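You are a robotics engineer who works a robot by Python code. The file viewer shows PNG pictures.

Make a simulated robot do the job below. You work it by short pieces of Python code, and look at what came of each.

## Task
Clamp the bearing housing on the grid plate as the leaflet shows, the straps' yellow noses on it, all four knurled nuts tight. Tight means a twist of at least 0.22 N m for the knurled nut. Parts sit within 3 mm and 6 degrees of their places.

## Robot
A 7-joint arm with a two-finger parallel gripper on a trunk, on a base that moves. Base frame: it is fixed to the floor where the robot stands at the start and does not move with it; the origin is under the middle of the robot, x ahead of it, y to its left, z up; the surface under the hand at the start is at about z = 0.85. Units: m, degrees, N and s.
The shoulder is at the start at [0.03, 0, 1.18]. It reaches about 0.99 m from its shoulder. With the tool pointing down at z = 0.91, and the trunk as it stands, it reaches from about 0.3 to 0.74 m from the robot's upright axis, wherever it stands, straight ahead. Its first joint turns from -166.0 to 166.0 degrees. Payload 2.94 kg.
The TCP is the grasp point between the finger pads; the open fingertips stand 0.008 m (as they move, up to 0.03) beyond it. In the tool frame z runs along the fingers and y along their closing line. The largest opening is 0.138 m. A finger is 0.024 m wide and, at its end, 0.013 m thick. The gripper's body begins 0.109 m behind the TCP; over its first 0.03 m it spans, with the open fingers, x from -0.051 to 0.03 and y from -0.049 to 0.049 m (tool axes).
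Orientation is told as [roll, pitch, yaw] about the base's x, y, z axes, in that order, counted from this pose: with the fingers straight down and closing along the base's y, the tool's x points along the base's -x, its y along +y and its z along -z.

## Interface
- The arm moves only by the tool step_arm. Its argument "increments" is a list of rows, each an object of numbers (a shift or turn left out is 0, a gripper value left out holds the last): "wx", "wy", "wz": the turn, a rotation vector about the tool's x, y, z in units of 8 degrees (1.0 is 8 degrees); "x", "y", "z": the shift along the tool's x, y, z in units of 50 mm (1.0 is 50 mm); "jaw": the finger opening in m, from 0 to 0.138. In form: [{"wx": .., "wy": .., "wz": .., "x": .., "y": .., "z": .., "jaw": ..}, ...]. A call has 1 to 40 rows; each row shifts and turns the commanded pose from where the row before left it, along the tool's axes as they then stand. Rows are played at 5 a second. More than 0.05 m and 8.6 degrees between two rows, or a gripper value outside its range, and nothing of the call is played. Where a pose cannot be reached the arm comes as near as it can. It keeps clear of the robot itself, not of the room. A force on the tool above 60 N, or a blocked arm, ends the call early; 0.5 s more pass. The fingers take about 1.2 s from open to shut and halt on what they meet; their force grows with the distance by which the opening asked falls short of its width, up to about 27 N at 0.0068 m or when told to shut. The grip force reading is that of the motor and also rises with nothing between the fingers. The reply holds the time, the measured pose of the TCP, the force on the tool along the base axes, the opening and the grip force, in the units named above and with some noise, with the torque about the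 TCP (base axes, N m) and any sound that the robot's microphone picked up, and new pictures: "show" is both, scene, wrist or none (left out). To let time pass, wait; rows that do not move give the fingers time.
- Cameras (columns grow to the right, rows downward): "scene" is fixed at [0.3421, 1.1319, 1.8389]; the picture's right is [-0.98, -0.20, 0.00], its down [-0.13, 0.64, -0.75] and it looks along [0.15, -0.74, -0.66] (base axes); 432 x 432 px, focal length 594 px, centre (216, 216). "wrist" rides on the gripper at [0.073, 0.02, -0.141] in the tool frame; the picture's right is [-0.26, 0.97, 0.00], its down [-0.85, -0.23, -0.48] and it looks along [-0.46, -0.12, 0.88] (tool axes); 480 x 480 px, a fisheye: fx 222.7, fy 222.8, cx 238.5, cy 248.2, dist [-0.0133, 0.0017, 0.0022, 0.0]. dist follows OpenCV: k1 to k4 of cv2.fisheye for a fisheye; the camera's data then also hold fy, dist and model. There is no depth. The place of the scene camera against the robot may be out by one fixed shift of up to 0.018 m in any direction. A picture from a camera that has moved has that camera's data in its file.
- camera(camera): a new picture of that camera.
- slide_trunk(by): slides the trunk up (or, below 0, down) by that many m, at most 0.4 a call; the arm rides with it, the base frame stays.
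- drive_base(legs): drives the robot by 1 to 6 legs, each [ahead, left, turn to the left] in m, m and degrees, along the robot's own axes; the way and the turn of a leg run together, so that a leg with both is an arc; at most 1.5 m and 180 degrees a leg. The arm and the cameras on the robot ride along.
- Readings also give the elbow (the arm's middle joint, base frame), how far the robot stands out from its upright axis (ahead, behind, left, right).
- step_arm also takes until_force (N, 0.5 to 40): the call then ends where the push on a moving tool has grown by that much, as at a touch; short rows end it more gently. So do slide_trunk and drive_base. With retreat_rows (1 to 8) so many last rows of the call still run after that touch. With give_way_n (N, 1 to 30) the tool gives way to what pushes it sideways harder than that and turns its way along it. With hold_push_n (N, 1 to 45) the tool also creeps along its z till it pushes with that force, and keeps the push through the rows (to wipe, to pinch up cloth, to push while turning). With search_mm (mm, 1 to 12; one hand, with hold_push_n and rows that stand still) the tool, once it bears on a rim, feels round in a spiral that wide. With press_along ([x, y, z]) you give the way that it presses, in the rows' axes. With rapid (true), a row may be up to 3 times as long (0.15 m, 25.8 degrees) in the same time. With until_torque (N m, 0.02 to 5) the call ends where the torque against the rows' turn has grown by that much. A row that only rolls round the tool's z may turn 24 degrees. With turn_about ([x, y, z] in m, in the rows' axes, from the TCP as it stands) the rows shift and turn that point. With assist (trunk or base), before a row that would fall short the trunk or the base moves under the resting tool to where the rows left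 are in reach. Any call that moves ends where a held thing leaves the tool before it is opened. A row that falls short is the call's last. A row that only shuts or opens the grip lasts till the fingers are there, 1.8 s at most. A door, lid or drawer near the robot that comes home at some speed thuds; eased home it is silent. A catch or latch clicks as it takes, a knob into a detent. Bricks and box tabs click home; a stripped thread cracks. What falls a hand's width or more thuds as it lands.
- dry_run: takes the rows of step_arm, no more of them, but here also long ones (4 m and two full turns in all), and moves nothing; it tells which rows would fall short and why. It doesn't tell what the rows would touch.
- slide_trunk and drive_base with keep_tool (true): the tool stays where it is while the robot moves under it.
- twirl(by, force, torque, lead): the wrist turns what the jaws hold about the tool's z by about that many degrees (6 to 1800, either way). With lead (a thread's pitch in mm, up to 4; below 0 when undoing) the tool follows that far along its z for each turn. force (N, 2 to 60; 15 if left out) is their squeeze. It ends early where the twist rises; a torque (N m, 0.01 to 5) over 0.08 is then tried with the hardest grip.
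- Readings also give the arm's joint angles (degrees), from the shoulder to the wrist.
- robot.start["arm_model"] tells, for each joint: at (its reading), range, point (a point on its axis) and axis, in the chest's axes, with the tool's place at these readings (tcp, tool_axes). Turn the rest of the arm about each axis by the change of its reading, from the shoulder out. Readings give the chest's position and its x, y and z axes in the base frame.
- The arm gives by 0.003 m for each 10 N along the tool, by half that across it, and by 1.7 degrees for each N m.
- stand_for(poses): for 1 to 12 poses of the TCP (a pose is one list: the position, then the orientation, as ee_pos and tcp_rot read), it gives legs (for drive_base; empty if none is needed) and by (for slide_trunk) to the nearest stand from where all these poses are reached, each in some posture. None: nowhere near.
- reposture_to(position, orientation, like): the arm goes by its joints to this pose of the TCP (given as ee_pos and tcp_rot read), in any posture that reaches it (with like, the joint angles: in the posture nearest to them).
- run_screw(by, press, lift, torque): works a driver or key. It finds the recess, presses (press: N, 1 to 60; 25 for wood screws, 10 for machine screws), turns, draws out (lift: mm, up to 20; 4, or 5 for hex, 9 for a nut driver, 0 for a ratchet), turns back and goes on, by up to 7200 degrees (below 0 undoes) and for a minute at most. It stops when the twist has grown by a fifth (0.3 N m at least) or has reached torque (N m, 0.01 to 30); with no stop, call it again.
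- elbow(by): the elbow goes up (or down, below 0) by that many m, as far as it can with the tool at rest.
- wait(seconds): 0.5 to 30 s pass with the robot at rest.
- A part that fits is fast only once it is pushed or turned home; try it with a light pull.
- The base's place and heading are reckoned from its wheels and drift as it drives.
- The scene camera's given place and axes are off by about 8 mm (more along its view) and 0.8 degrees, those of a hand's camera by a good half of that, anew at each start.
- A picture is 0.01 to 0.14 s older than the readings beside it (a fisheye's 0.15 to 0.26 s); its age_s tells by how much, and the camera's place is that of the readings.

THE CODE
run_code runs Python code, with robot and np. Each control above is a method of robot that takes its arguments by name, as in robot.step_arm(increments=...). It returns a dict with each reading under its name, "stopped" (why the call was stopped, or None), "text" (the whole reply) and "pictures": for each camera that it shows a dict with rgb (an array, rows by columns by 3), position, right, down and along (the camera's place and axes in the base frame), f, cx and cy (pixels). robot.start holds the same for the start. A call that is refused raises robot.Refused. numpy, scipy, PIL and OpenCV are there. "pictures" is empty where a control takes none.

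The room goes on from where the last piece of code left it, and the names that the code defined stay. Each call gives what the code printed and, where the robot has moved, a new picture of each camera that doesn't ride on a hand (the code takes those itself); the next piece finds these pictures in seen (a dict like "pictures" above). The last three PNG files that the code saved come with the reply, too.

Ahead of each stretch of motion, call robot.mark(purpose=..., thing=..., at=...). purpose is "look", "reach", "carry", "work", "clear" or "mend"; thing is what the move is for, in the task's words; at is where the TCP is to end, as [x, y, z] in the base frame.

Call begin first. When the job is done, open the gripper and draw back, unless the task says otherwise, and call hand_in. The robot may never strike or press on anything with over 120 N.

Request:
begin()

```text
The code runs in /workdir/runs/start0.
clock: 0.0
ee_pos: [0.4962, 0.0269, 1.1838]
tcp_rot: [0.2, 0.0, 0.0]
wrist_force: [0.2, 0.0, 0.1]
torque: [0.05, 0.0, -0.02]
finger_gap: 0.1381
gripper_force: 0.1
joint angles: [-7.8, 14.2, -5.5, 91.9, 1.5, 73.9, 2.0]
elbow: [0.1489, 0.0131, 1.5198]
trunk travel left (down, up): [-0.4, 0.054]
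robot x, y, heading: [-0.0001, 0.001, 0.0]
stands out: [0.547, 0.283, 0.283, 0.283]
chest position: [-0.0006, 0.0005, 1.1801]
chest axes: [[1.0, 0.0, 0.0], [0.0, 1.0, 0.0], [0.0, 0.0, 1.0]]
at 0 s; pictures: scene
```

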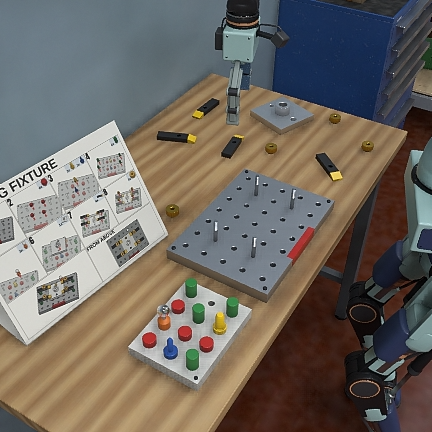

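```python
import numpy as np, cv2, json
from PIL import Image
print({k:(v if k not in('pictures',) else list(v)) for k,v in robot.start.items()})
r=robot.camera(camera='wrist')
p=r['pictures']['wrist']
print({k:v for k,v in p.items() if k!='rgb'})
Image.fromarray(p['rgb']).resize((960,960),Image.LANCZOS).save('w0.png')
r=robot.camera(camera='scene')
s=r['pictures']['scene']
print({k:v for k,v in s.items() if k!='rgb'})
Image.fromarray(s['rgb']).resize((1296,1296),Image.LANCZOS).save('s0.png')
```

```text
{'stopped': None, 'text': 'clock: 0.0\nee_pos: [0.4962, 0.0269, 1.1838]\ntcp_rot: [0.2, 0.0, 0.0]\nwrist_force: [0.2, 0.0, 0.1]\ntorque: [0.05, 0.0, -0.02]\nfinger_gap: 0.1381\ngripper_force: 0.1\njoint angles: [-7.8, 14.2, -5.5, 91.9, 1.5, 73.9, 2.0]\nelbow: [0.1489, 0.0131, 1.5198]\ntrunk travel left (down, up): [-0.4, 0.054]\nrobot x, y, heading: [-0.0001, 0.001, 0.0]\nstands out: [0.547, 0.283, 0.283, 0.283]\nchest position: [-0.0006, 0.0005, 1.1801]\nchest axes: [[1.0, 0.0, 0.0], [0.0, 1.0, 0.0], [0.0, 0.0, 1.0]]', 'clock': 0.0, 'ee_pos': [0.4962, 0.0269, 1.1838], 'tcp_rot': [0.2, 0.0, 0.0], 'wrist_force': [0.2, 0.0, 0.1], 'torque': [0.05, 0.0, -0.02], 'finger_gap': 0.1381, 'gripper_force': 0.1, 'joint angles': [-7.8, 14.2, -5.5, 91.9, 1.5, 73.9, 2.0], 'elbow': [0.1489, 0.0131, 1.5198], 'trunk travel left (down, up)': [-0.4, 0.054], 'robot x, y, heading': [-0.0001, 0.001, 0.0], 'stands out': [0.547, 0.283, 0.283, 0.283], 'chest position': [-0.0006, 0.0005, 1.1801], 'chest axes': [[1.0, 0.0, 0.0], [0.0, 1.0, 0.0], [0.0, 0.0, 1.0]], 'pictures': ['scene', 'wrist'], 'arm_model': {'at': [-7.76, 14.19, -5.46, 91.92, 1.49, 73.93, 2.01], 'range': [[-164.0, 164.0], [-84.0, 118.0], [-147.0, 147.0], [2.0, 147.0], [-164.0, 164.0], [-115.0, 115.0], [-172.0, 172.0]], 'point': [[0.03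, 0.0, -0.14], [0.03, 0.0, 0.0], [0.0562, 0.0036, 0.1047], [0.1506, 0.0131, 0.3407], [0.2676, 0.0182, 0.3426], [0.4961, 0.0265, 0.2768], [0.4962, 0.0266, 0.2068]], 'axis': [[0.0, 0.0, -1.0], [-0.1351, 0.9908, 0.0], [0.2428, 0.0331, 0.9695], [-0.043, 0.9988, -0.0233], [0.9604, 0.0349, -0.2764], [-0.0358, 0.9994, 0.0017], [0.0004, 0.0017, -1.0]], 'slides': [False, False, False, False, False, False, False], 'tcp': [0.4962, 0.027, 0.0048], 'tool_axes': [[-1.0, -0.0008, -0.0004], [-0.0008, 1.0, 0.0017], [0.0004, 0.0017, -1.0]]}}
{'position': array([0.4224, 0.0463, 1.3249]), 'right': array([0.2601, 0.9656, 0.0021]), 'down': array([ 0.8488, -0.2297,  0.4762]), 'along': array([ 0.4603, -0.1221, -0.8793]), 'f': 222.7, 'cx': 238.5, 'cy': 248.2, 'fy': 222.8, 'dist': array([-0.0133,  0.0017,  0.0022,  0.    ]), 'model': 'fisheye', 'age_s': 0.218}
{'position': array([0.3421, 1.1319, 1.8389]), 'right': array([-0.9804, -0.1971,  0.    ]), 'down': array([-0.1296,  0.6448, -0.7533]), 'along': array([ 0.1485, -0.7385, -0.6577]), 'f': 593.5, 'cx': 216.0, 'cy': 216.0, 'age_s': 0.045}
at 0 s; pictures: w0.png, s0.png
```

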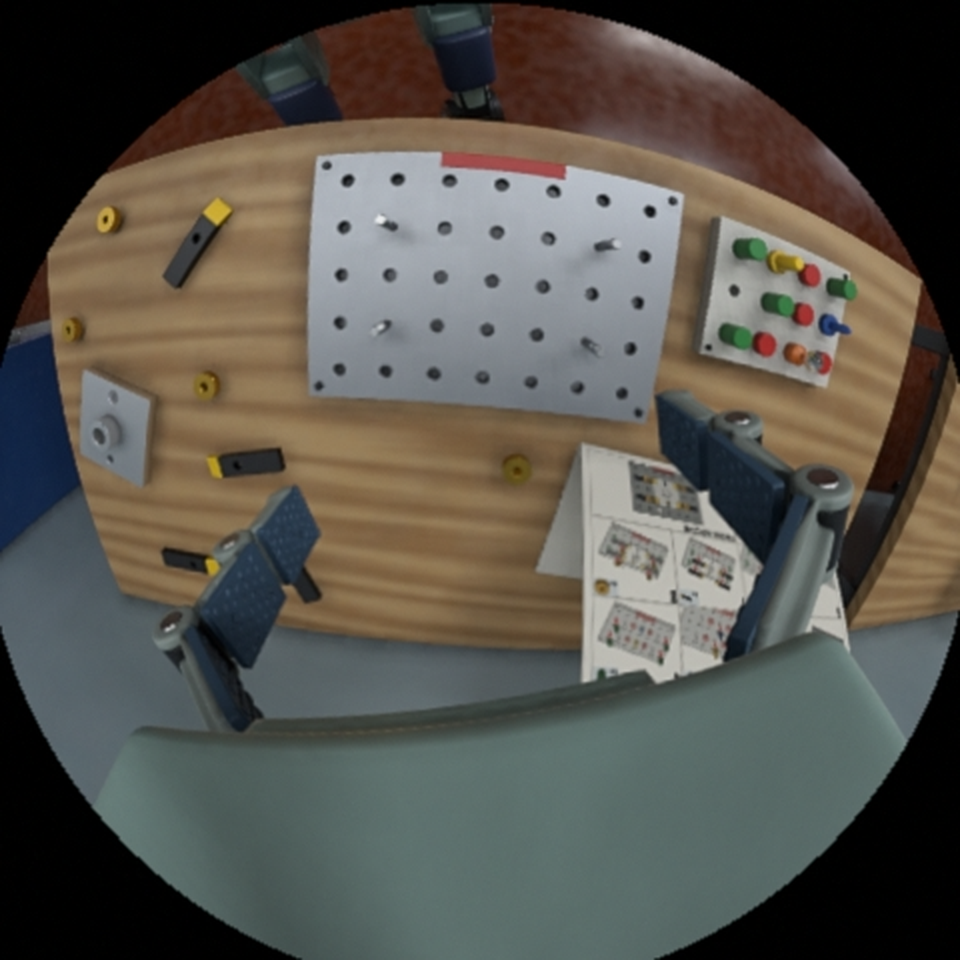

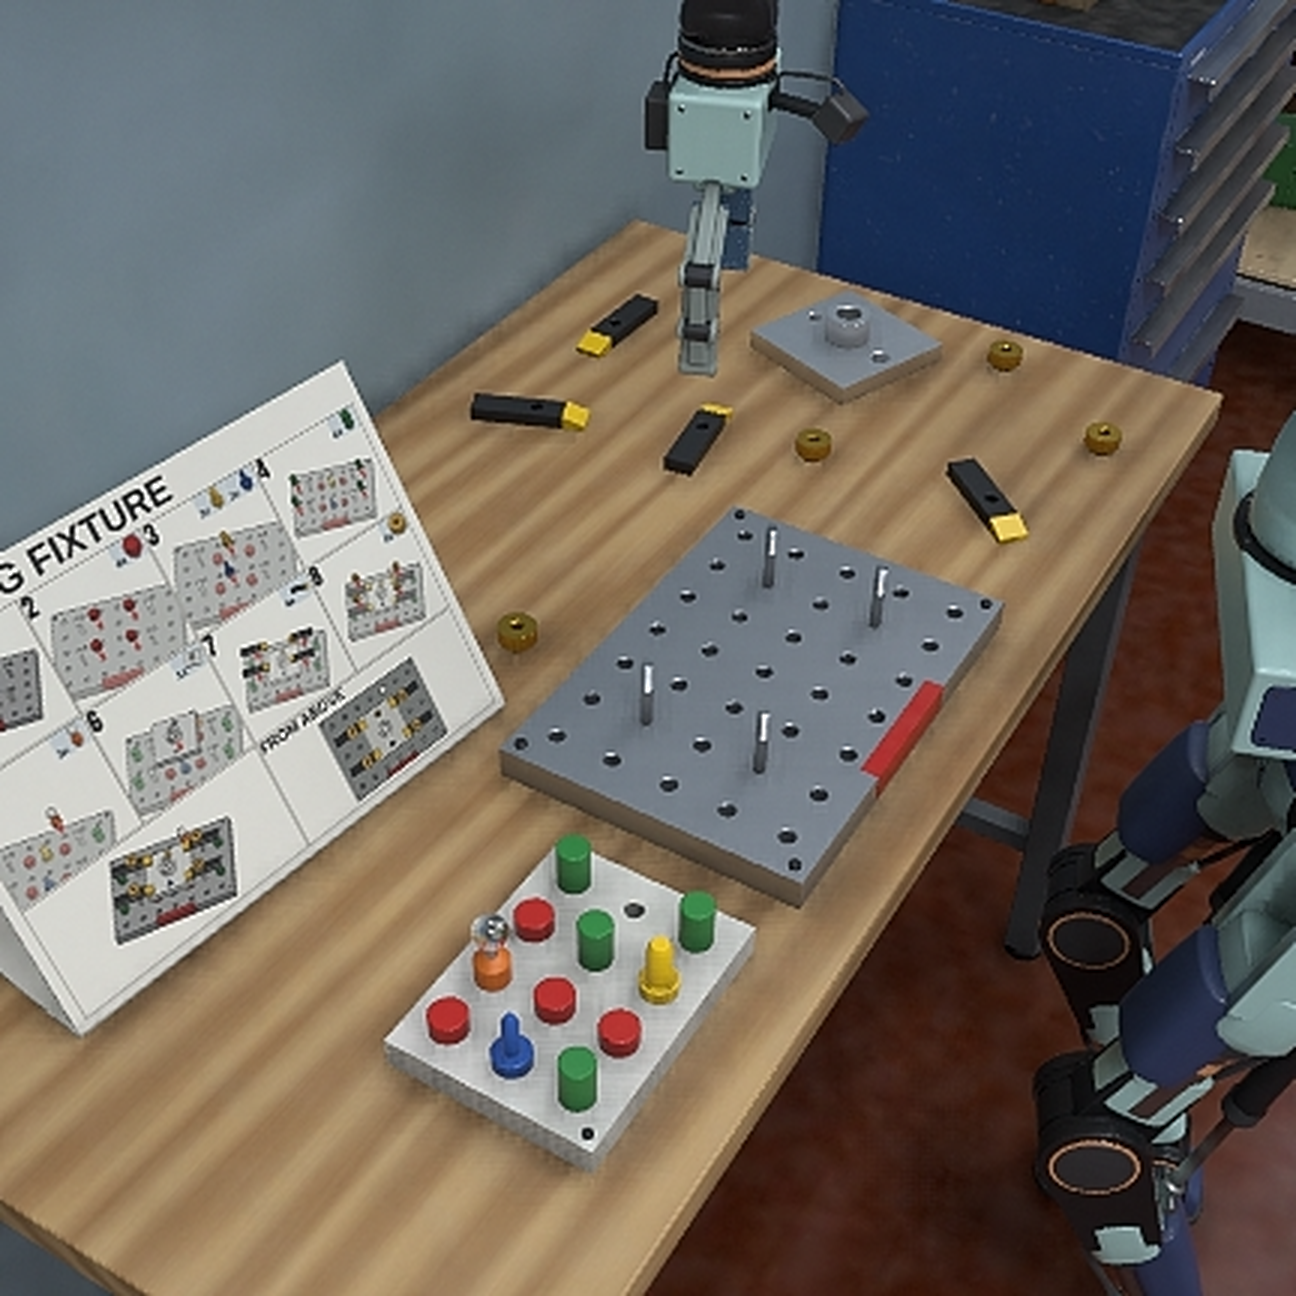

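```python
from scipy.spatial.transform import Rotation as Rot
def grab(cam,n=6):
    ims=[]
    for i in range(n):
        r=robot.camera(camera=cam); p=r['pictures'][cam]; ims.append(p['rgb'].astype(np.float32))
    p=dict(p); p['rgb']=np.mean(ims,0); return p
def ray(p,u,v):
    if p.get('model')=='fisheye':
        x=(u-p['cx'])/p['f']; y=(v-p['cy'])/p['fy']
        td=np.hypot(x,y); k=p['dist']; t=td
        for i in range(20):
            t=td/(1+k[0]*t**2+k[1]*t**4+k[2]*t**6+k[3]*t**8)
        s=np.sin(t)/max(td,1e-9)
        d=np.array([x*s,y*s,np.cos(t)])
    else:
        d=np.array([(u-p['cx'])/p['f'],(v-p['cy'])/p['f'],1.])
    w=d[0]*np.array(p['right'])+d[1]*np.array(p['down'])+d[2]*np.array(p['along'])
    return w/np.linalg.norm(w)
def hit(p,u,v,z):
    d=ray(p,u,v); o=np.array(p['position']); return o+d*(z-o[2])/d[2]
def proj(p,P):
    P=np.asarray(P,float); d=P-np.array(p['position'])
    x=d@np.array(p['right']); y=d@np.array(p['down']); z=d@np.array(p['along'])
    if p.get('model')=='fisheye':
        r=np.hypot(x,y); t=np.arctan2(r,z); k=p['dist']
        td=t*(1+k[0]*t**2+k[1]*t**4+k[2]*t**6+k[3]*t**8)
        s=td/np.maximum(r,1e-12)
        return np.stack([p['cx']+p['f']*x*s,p['cy']+p['fy']*y*s],-1)
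    return np.stack([p['cx']+p['f']*x/z,p['cy']+p['f']*y/z],-1)
def save(name,im,scale=1):
    im=np.clip(im,0,255).astype(np.uint8)
    if scale!=1: im=cv2.resize(im,None,fx=scale,fy=scale,interpolation=cv2.INTER_CUBIC)
    Image.fromarray(im).save(name)
def crop(name,p,u0,v0,u1,v1,scale=4):
    save(name,p['rgb'][v0:v1,u0:u1],scale)
def ortho(p,x0,x1,y0,y1,z,res=0.0005):
    # up = +x, left = +y
    xs=np.arange(x1,x0,-res); ys=np.arange(y1,y0,-res)
    X,Y=np.meshgrid(xs,ys,indexing='ij')
    uv=proj(p,np.stack([X,Y,np.full_like(X,z)],-1)).astype(np.float32)
    return cv2.remap(p['rgb'].astype(np.float32),uv[...,0],uv[...,1],cv2.INTER_CUBIC)
S0=grab('scene',10); W0=grab('wrist',10)
crop('a.png',S0,0,110,180,350,6)
save('b.png',ortho(W0,0.25,0.9,-0.55,0.55,0.85,0.0008))
save('c.png',ortho(S0,0.25,0.9,-0.55,0.55,0.85,0.0008))
for nm,uv in dict(l_br=(167,235),l_bl=(27,344),l_tr=(114,120)).items(): print(nm,hit(S0,*uv,0.85))
```

```text
l_br [0.66886448 0.11432696 0.85      ]
l_bl [0.86389056 0.4848189  0.85      ]
l_tr [ 0.96578927 -0.36094672  0.85      ]
at 0 s; pictures: a.png, b.png, c.png
```

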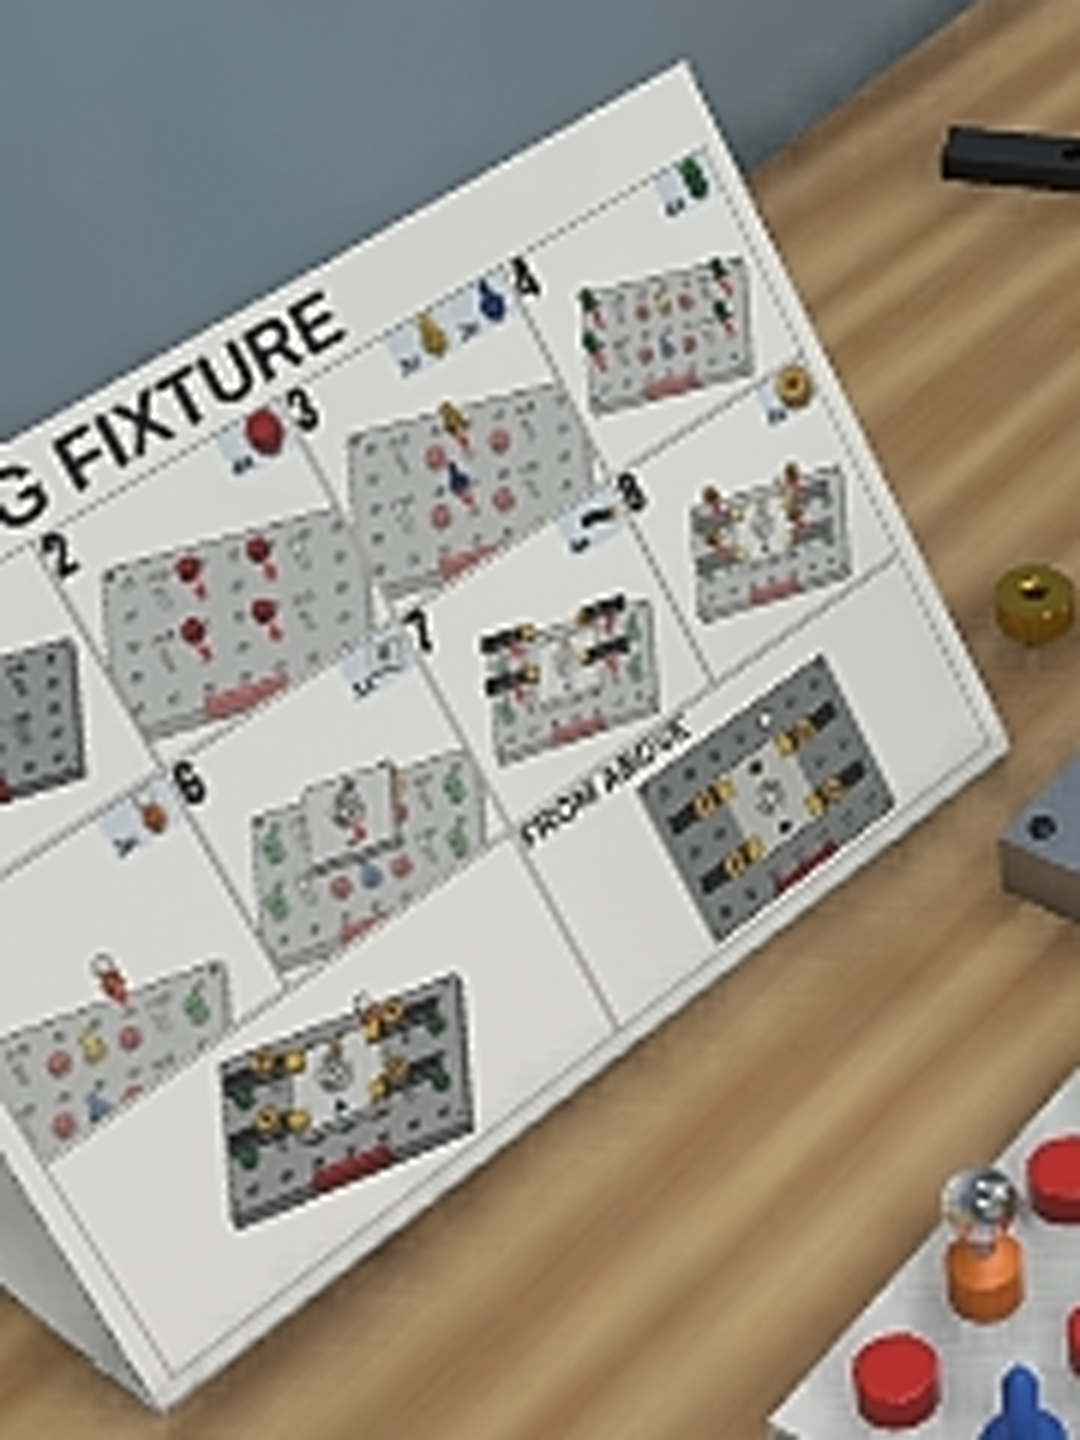

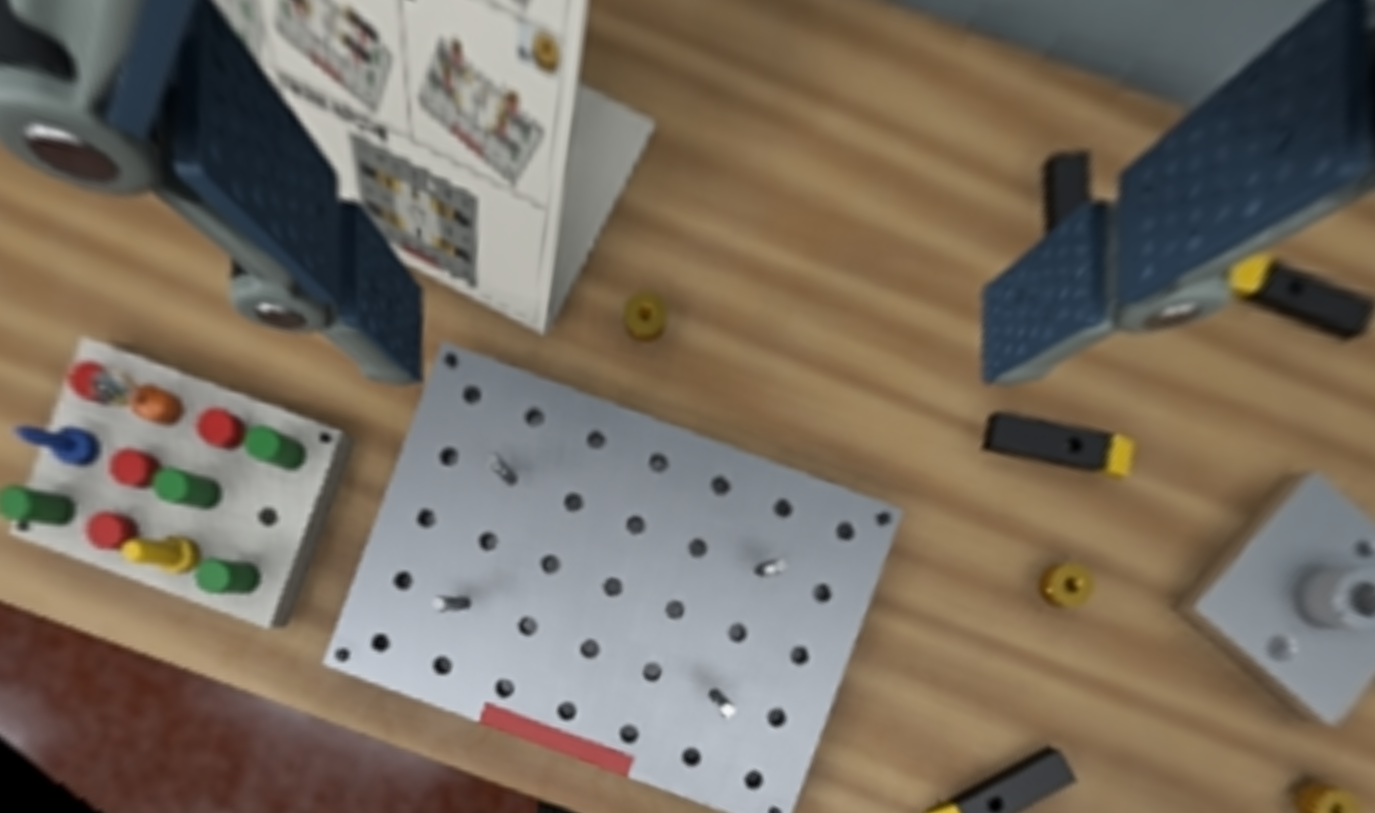

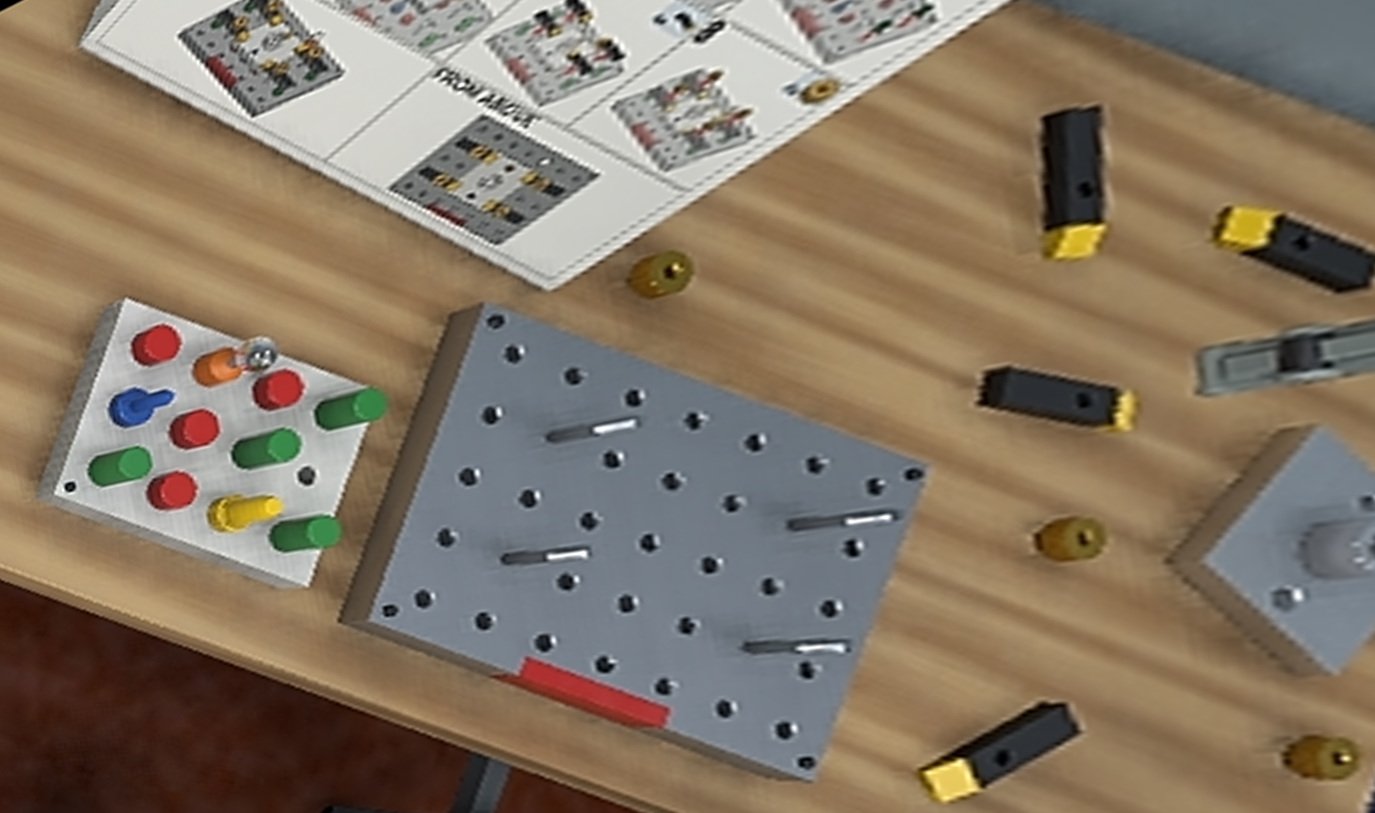

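```python
BR=hit(S0,167.5,234.5,0.85); BL=hit(S0,27,344.5,0.85)
e=(BR-BL)/np.linalg.norm(BR-BL)
o=np.array(S0['position']); d=ray(S0,114,120)
t=((BR-o)@e)/(d@e); TR=o+t*d
print(BR,BL,TR,np.linalg.norm(BR-BL),np.linalg.norm(TR-BR))
up=(TR-BR)/np.linalg.norm(TR-BR); nrm=np.cross(e,up); print(e,up,nrm)
def leaf(p,a0,a1,b0,b1,res):
    A,B=np.meshgrid(np.arange(a0,a1,res),np.arange(b1,b0,-res))
    P=BL+A[...,None]*e+B[...,None]*up
    uv=proj(p,P).astype(np.float32)
    return cv2.remap(p['rgb'].astype(np.float32),uv[...,0],uv[...,1],cv2.INTER_CUBIC)
save('a.png',leaf(S0,-0.01,0.44,-0.01,0.31,0.0003))
save('b.png',leaf(W0,-0.01,0.44,-0.01,0.31,0.0003))
```

```text
[0.66812835 0.11234926 0.85      ] [0.86335558 0.48597368 0.85      ] [0.7959589  0.04555491 1.11927711] 0.42155530681024306 0.3054706203988447
[-4.63111771e-01 -8.86299886e-01 -2.63363551e-16] [ 0.41847084 -0.2186605   0.88151559] [-0.78128717  0.40824025  0.47215491]
at 0 s; pictures: a.png, b.png
```

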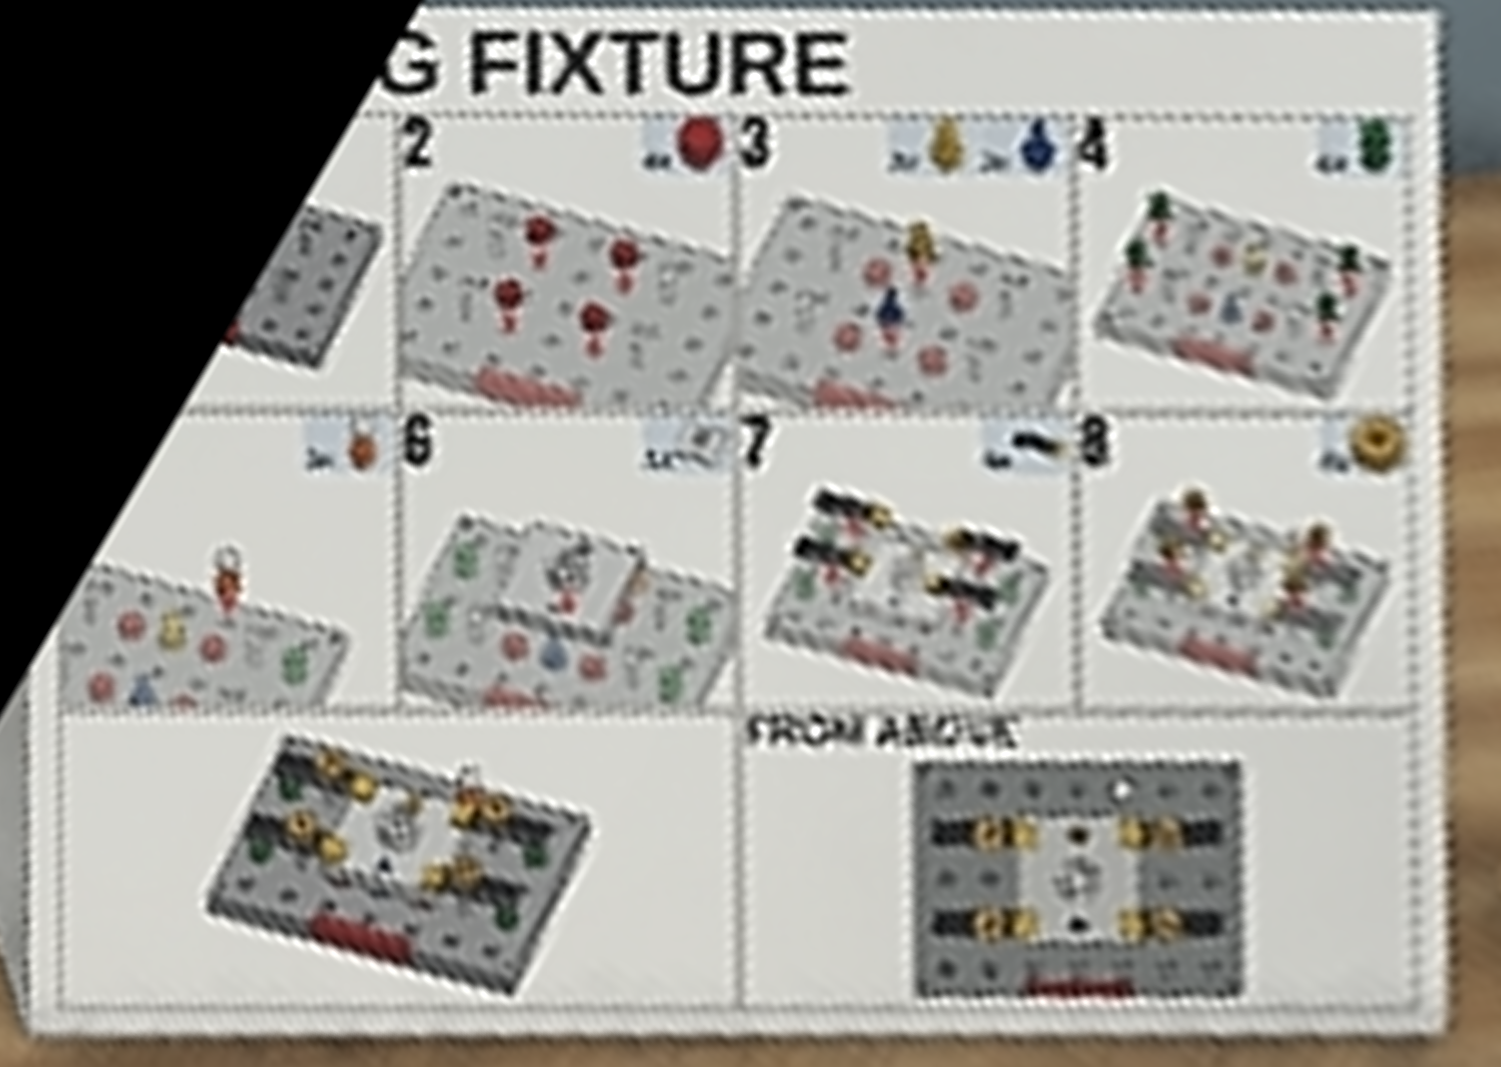

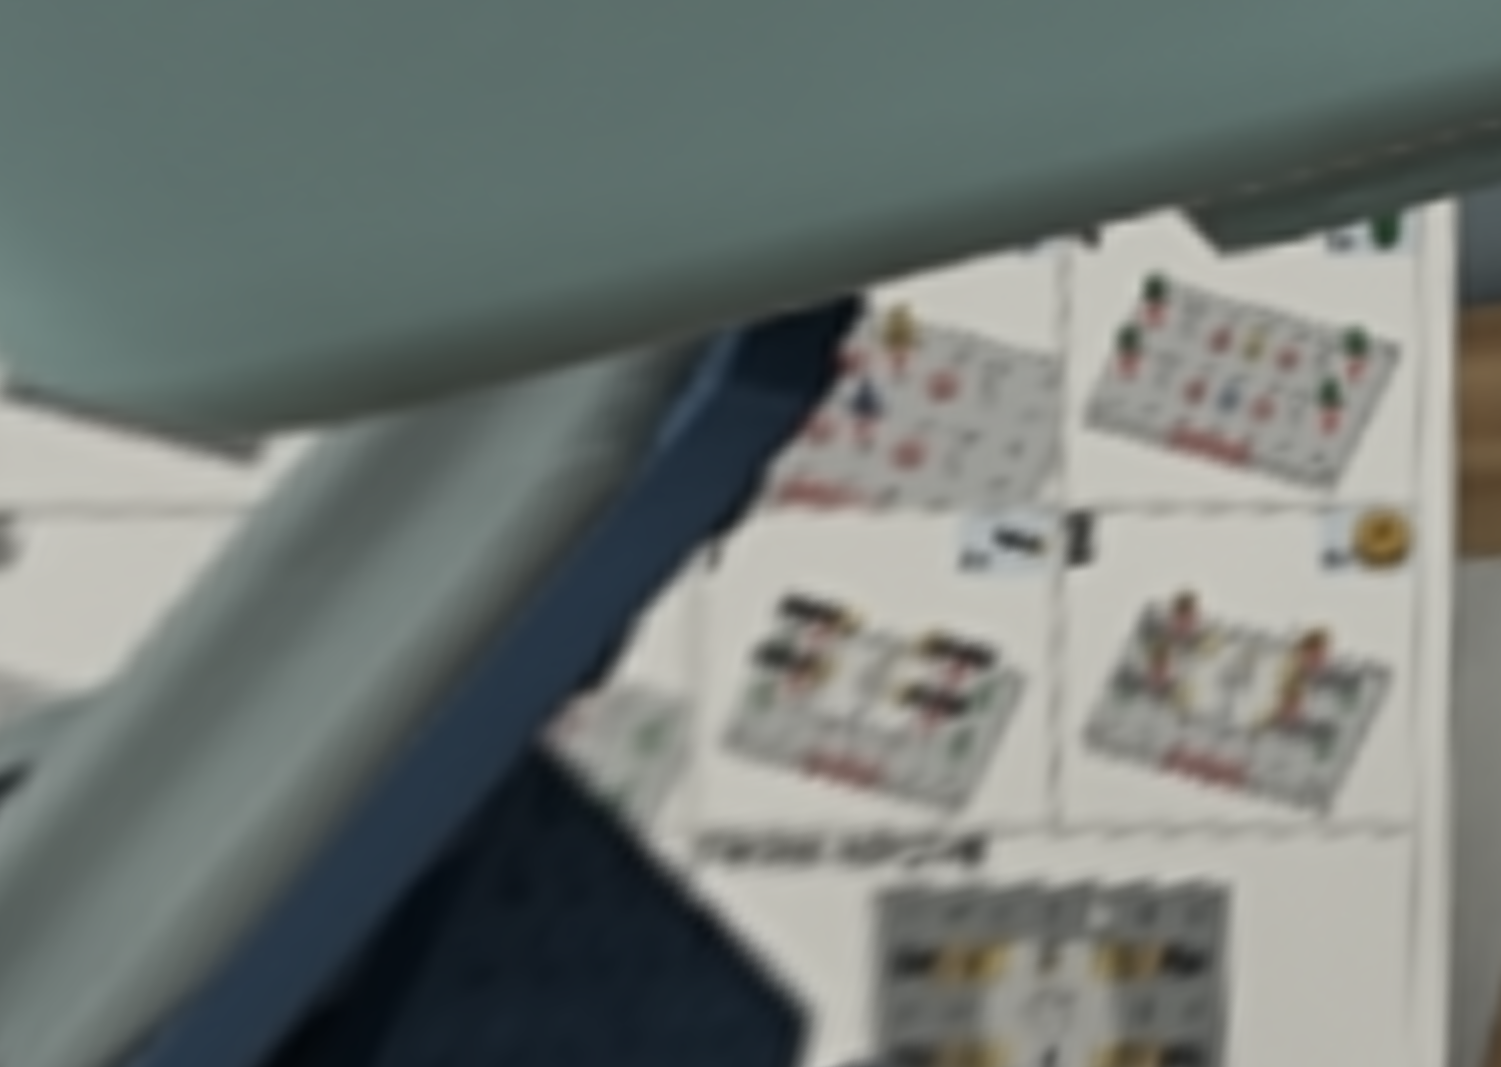

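```python
save('a.png',ortho(W0,0.22,0.68,-0.2,0.32,0.875,0.0004))
crop('b.png',S0,115,265,265,395,9)
crop('c.png',S0,145,80,390,200,6)
```

```text
at 0 s; pictures: a.png, b.png, c.png
```

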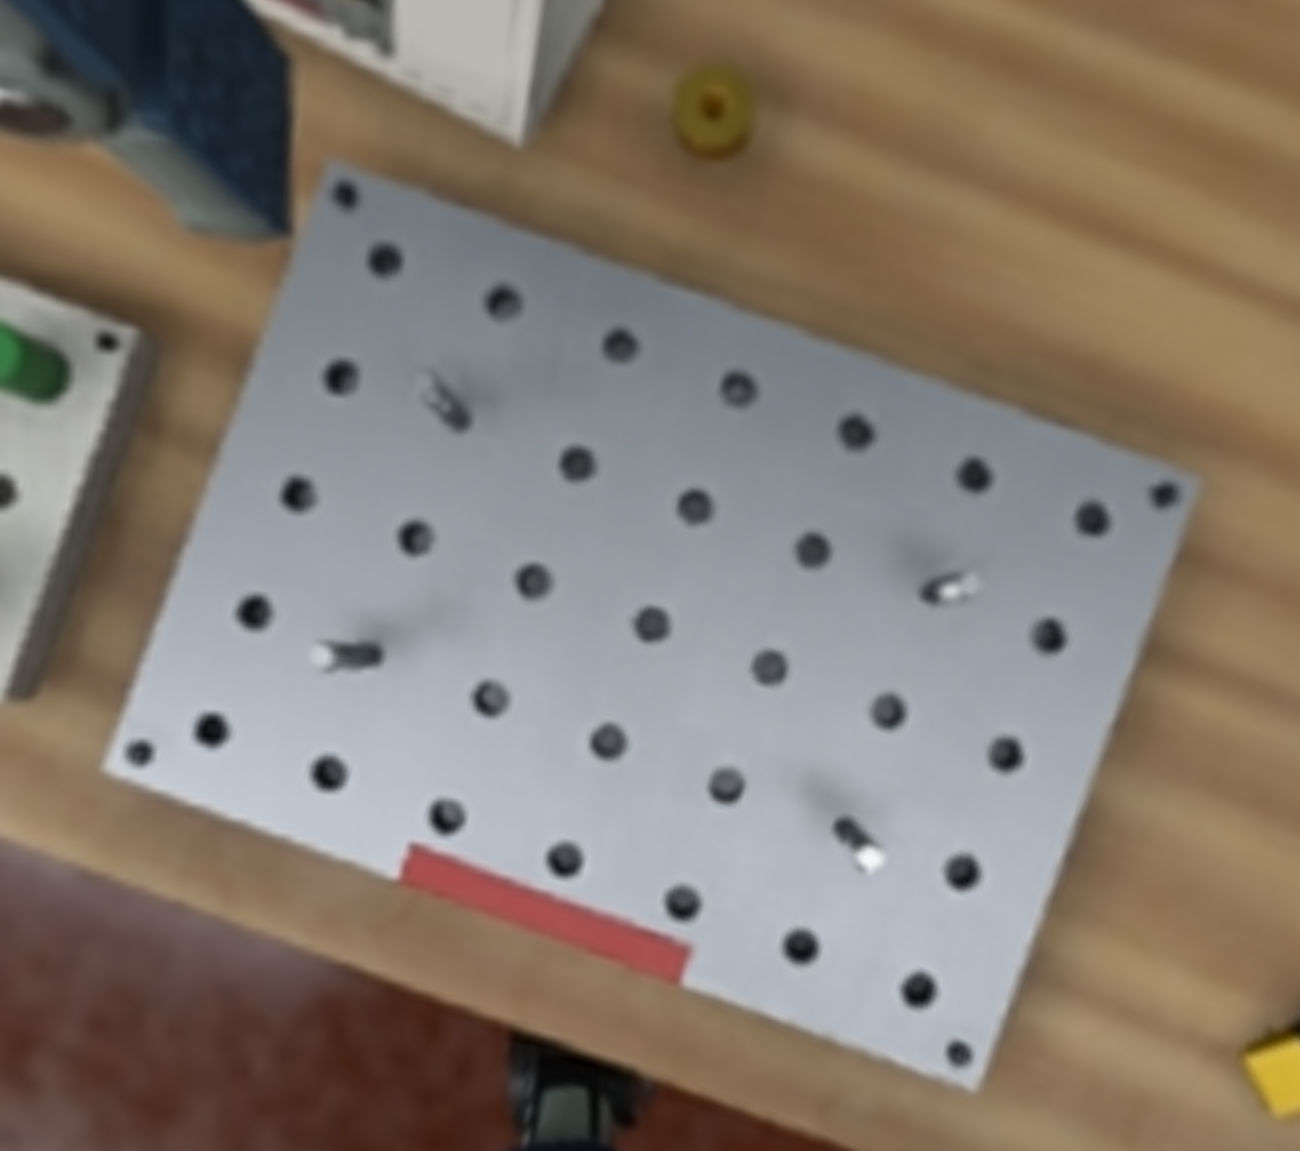

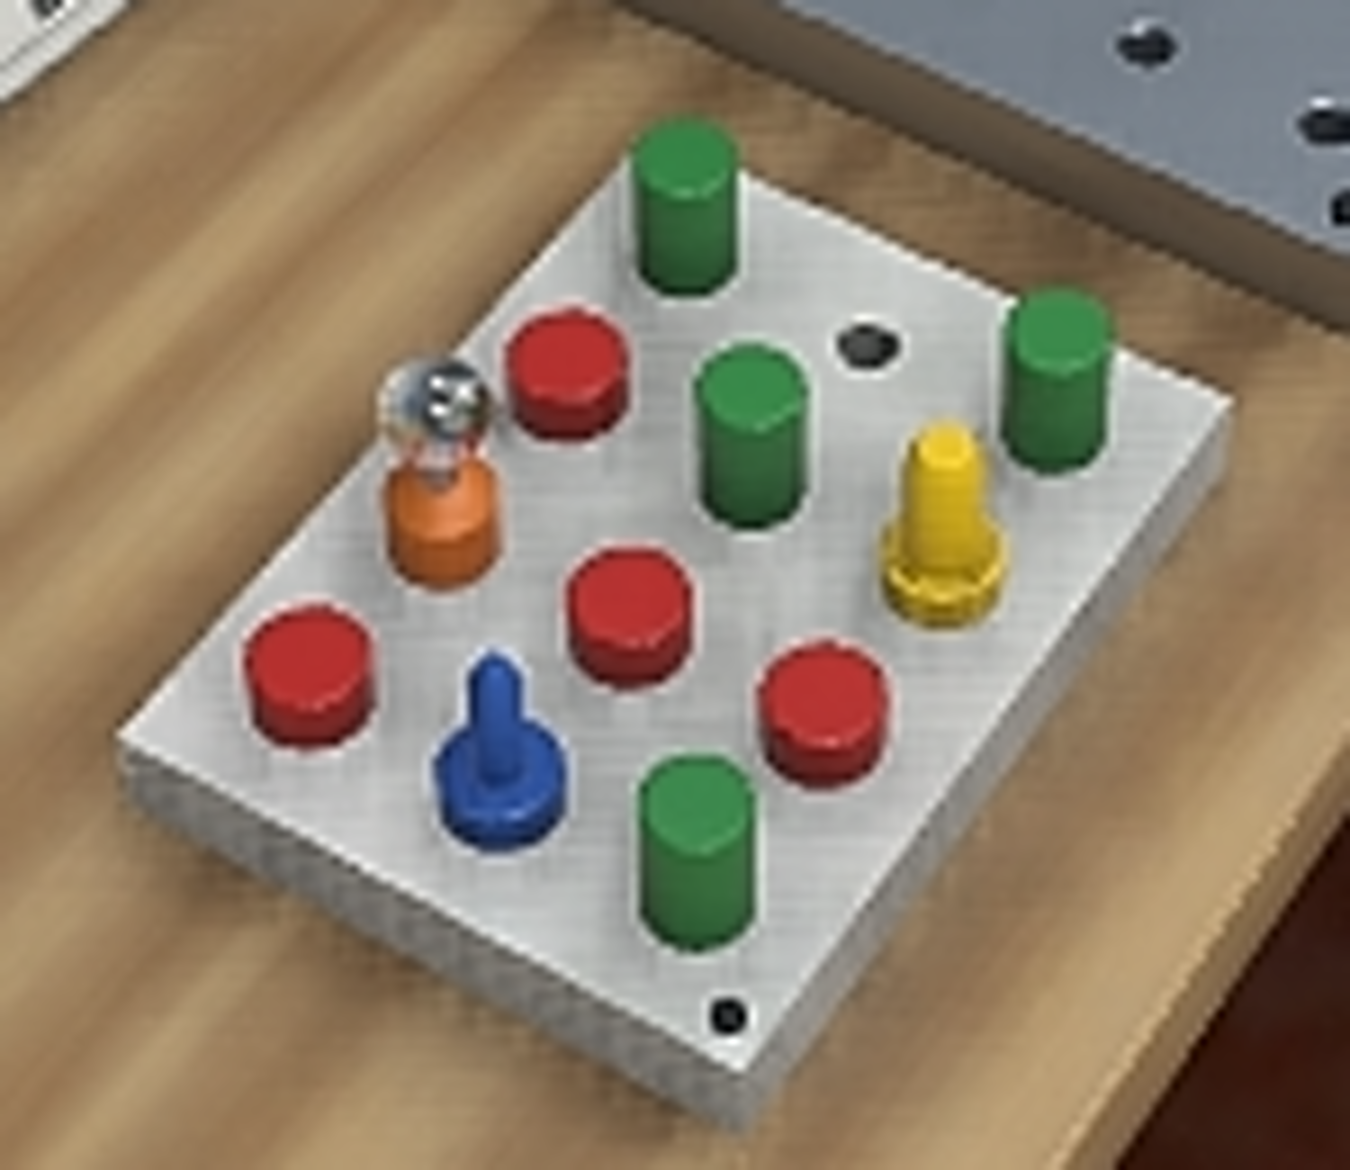

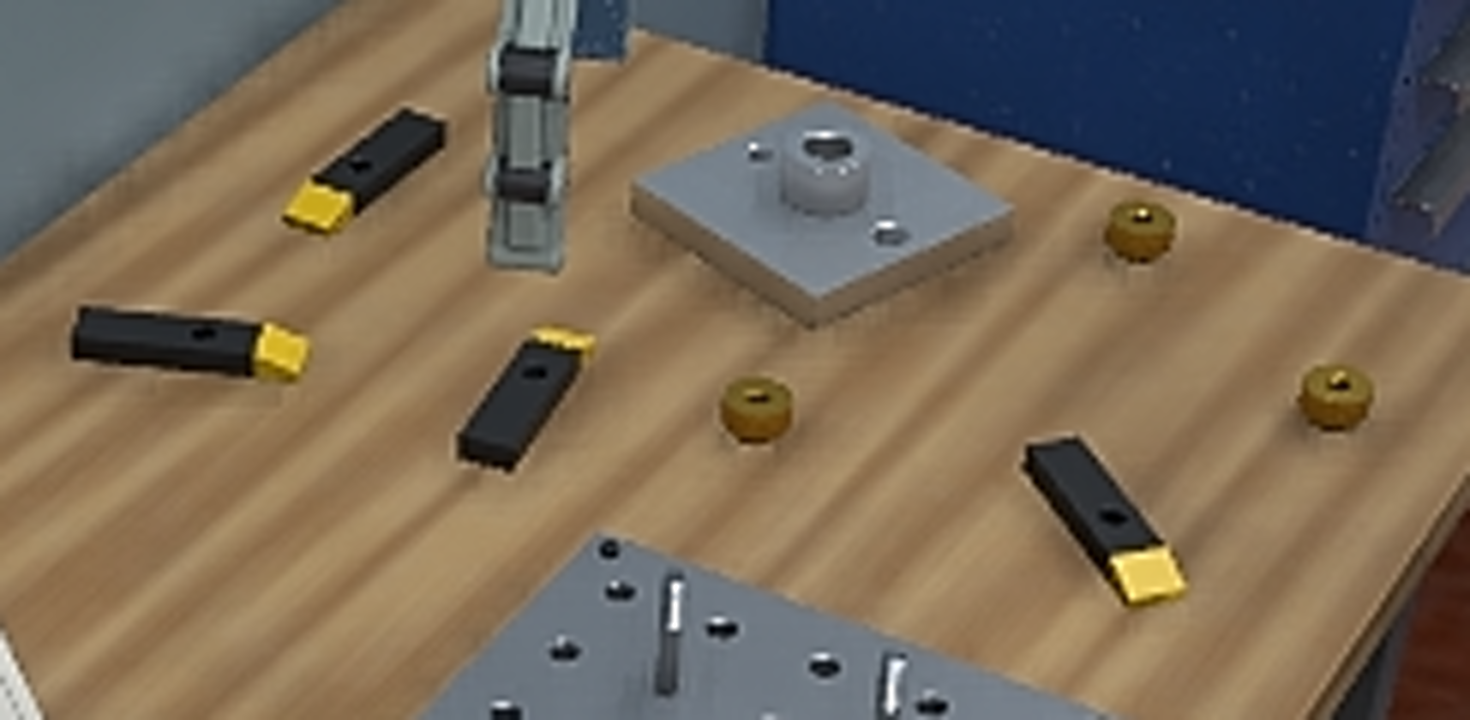

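```python
from scipy.optimize import least_squares
from scipy.ndimage import map_coordinates, gaussian_filter1d
R0=np.diag([-1.,1.,-1.])
def Rz(a): return Rot.from_euler('z',a,degrees=True).as_matrix()
def R_of(rpy): return Rot.from_euler('xyz',rpy,degrees=True).as_matrix()@R0
def sample(p,P,ch=None):
    uv=proj(p,P); im=p['rgb']
    g=im.mean(2) if ch is None else (ch(im) if callable(ch) else im[...,ch])
    return map_coordinates(g.astype(float),[uv[...,1],uv[...,0]],order=3,mode='nearest')
def find_circle(p,c,r,w=0.003,ch=None,sign=1,angs=None,fixr=False,it=3):
    # edge where the value rises outward (sign=1) in the plane z=c[2]
    c=np.array(c,float); A=np.radians(np.arange(0,360,10) if angs is None else angs)
    for k in range(it):
        rs=np.linspace(r-w,r+w,61)
        P=c+np.stack([np.cos(A)[:,None]*rs,np.sin(A)[:,None]*rs,0*A[:,None]*rs],-1)
        I=sample(p,P,ch); G=sign*np.gradient(gaussian_filter1d(I,2,axis=1),axis=1)
        j=G[:,2:-2].argmax(1)+2; wt=G[np.arange(len(A)),j]; re=rs[j]
        pts=c[:2]+np.stack([np.cos(A)*re,np.sin(A)*re],-1); wt=np.sqrt(np.clip(wt/np.median(wt),0,1))
        f=lambda q:(np.linalg.norm(pts-q[:2],axis=1)-(r if fixr else q[2]))*wt*1000
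        s=least_squares(f,[c[0],c[1],r],loss='soft_l1',f_scale=0.2,x_scale=0.001)
        c[:2]=s.x[:2]
    return c,s.x[2],np.sqrt(np.mean(s.fun**2))
plate=np.array([0.68-624*0.0004,0.32-652*0.0004,0.875,-20.2,0.05])
def hole(i,j,pl=None,dz=0):
    pl=plate if pl is None else pl
    return np.array([pl[0],pl[1],pl[2]+dz])+Rz(pl[3])@np.array([(2-i)*pl[4],(3-j)*pl[4],0])
STUDS=[(1,1),(1,5),(3,1),(3,5)]
free=[(i,j) for i in range(5) for j in range(7) if (i,j) not in STUDS]
obs0={}
for ij in free:
    c,r_,e_=find_circle(W0,hole(*ij),0.0068)
    obs0[ij]=proj(W0,c); print(ij,np.round((c-hole(*ij))[:2]*1000,2),round(r_*1000,2),round(e_,2))
```

```text
(0, 0) [-0.03  0.66] 6.37 0.21
(0, 1) [-0.64 -0.21] 6.65 0.33
(0, 2) [-0.05  0.74] 6.43 0.17
(0, 3) [0.05 0.37] 6.83 0.28
(0, 4) [-0.02  0.07] 6.52 0.4
(0, 5) [ 0.25 -0.43] 6.32 0.34
(0, 6) [ 0.04 -0.61] 6.51 0.24
(1, 0) [-0.21  0.5 ] 6.79 0.17
(1, 2) [-0.08  0.51] 6.79 0.19
(1, 3) [-0.14  0.26] 6.77 0.16
(1, 4) [-0.34  0.02] 6.73 0.24
(1, 6) [ 0.27 -0.49] 6.4 0.36
(2, 0) [-0.05  0.61] 6.54 0.29
(2, 1) [-0.19  0.48] 6.67 0.19
(2, 2) [-0.1   0.46] 6.76 0.2
(2, 3) [-0.14 -0.02] 6.92 0.25
(2, 4) [-0.15  0.07] 7.01 0.15
(2, 5) [-0.36 -0.39] 6.74 0.21
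(2, 6) [-0.19 -0.4 ] 6.55 0.23
(3, 0) [-0.27  0.99] 6.5 0.25
(3, 2) [-0.14  0.21] 6.83 0.2
(3, 3) [-0.09  0.25] 6.92 0.21
(3, 4) [-0.23  0.02] 7.0 0.14
(3, 6) [-0.35 -0.39] 6.66 0.14
(4, 0) [-0.26  0.98] 6.33 0.21
(4, 1) [-0.4   0.77] 6.69 0.22
(4, 2) [-0.17  0.5 ] 6.83 0.21
(4, 3) [-0.23  0.34] 6.82 0.2
(4, 4) [-0.33  0.26] 6.78 0.18
(4, 5) [-0.45 -0.2 ] 6.61 0.13
(4, 6) [-0.63 -0.35] 6.58 0.22
at 0 s; pictures: none, as the robot has not moved
```

```python
def adj(p,q):
    # camera moved by q[:3] (m) and turned by q[3:] (rad), in base axes
    p=dict(p); Rm=Rot.from_rotvec(q[3:6]).as_matrix()
    p['position']=np.array(p['position'])+q[:3]
    for k in('right','down','along'): p[k]=Rm@np.array(p[k])
    return p
f=lambda q:np.concatenate([proj(W0,hole(*ij,pl=np.r_[q,0.05]))-uv for ij,uv in obs0.items()])
s=least_squares(f,plate[:4],x_scale=[1e-3,1e-3,1e-3,.1]); plate=np.r_[s.x,0.05]; print(plate,np.std(s.fun))
sc={(0,0):(556/3,735/3),(0,6):(744/3,535/3),(4,6):(954/3,611/3),(4,0):(787/3,835/3),(2,3):(763/3,671/3)}
f=lambda q:np.r_[np.concatenate([proj(adj(S0,q),hole(*ij))-(np.array(uv)-1/3) for ij,uv in sc.items()]),q[:3]/0.015*.3,q[3:]/0.014*.3]
s=least_squares(f,np.zeros(6),x_scale=1e-3); qS=s.x; print(qS,s.fun)
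for k in range(2):
    S=adj(S0,qS); sc={}
    for ij in free:
        c,r_,e_=find_circle(S,hole(*ij),0.0068,w=0.004,fixr=True); sc[ij]=proj(S,c)
    f=lambda q:np.r_[np.concatenate([proj(adj(S0,q),hole(*ij))-uv for ij,uv in sc.items()]),q[:3]/0.015*.3,q[3:]/0.014*.3]
    s=least_squares(f,qS,x_scale=1e-3,loss='soft_l1',f_scale=.3); qS=s.x; print(qS,np.std(s.fun))
S=adj(S0,qS)
def tri(*views):
    A=np.zeros((3,3)); b=np.zeros(3); L=[]
    for p,uv in views:
        d=ray(p,*uv); M=np.eye(3)-np.outer(d,d); A+=M; b+=M@np.array(p['position']); L.append((M,np.array(p['position'])))
    X=np.linalg.solve(A,b); return X,[round(np.linalg.norm(M@(X-o))*1000,1) for M,o in L]
crop('a.png',W0,340,95,440,205,12)
save('b.png',ortho(S,0.33,0.65,0.25,0.57,0.875,0.0003))
save('c.png',ortho(W0,0.33,0.65,0.25,0.57,0.875,0.0003))
```

```text
[  0.43020466   0.05934725   0.87633266 -20.15938585   0.05      ] 0.10189622950143669
[-0.0141044  -0.00266865 -0.01560505 -0.00682167  0.00955917 -0.00818535] [ 0.11779686  0.08171177 -0.02418445 -0.09005472 -0.08796559  0.06339214
 -0.08990089  0.06007836  0.09667931 -0.11878653 -0.28208792 -0.05337308
 -0.31210096 -0.14617854  0.20483942 -0.17540037]
[-0.01491156 -0.00360005 -0.01457999 -0.00674645  0.01040271 -0.00600489] 0.11868471525321077
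[-0.01460727 -0.0035929  -0.01487227 -0.00689531  0.01057611 -0.00615486] 0.12041143449373705
at 0 s; pictures: a.png, b.png, c.png
```

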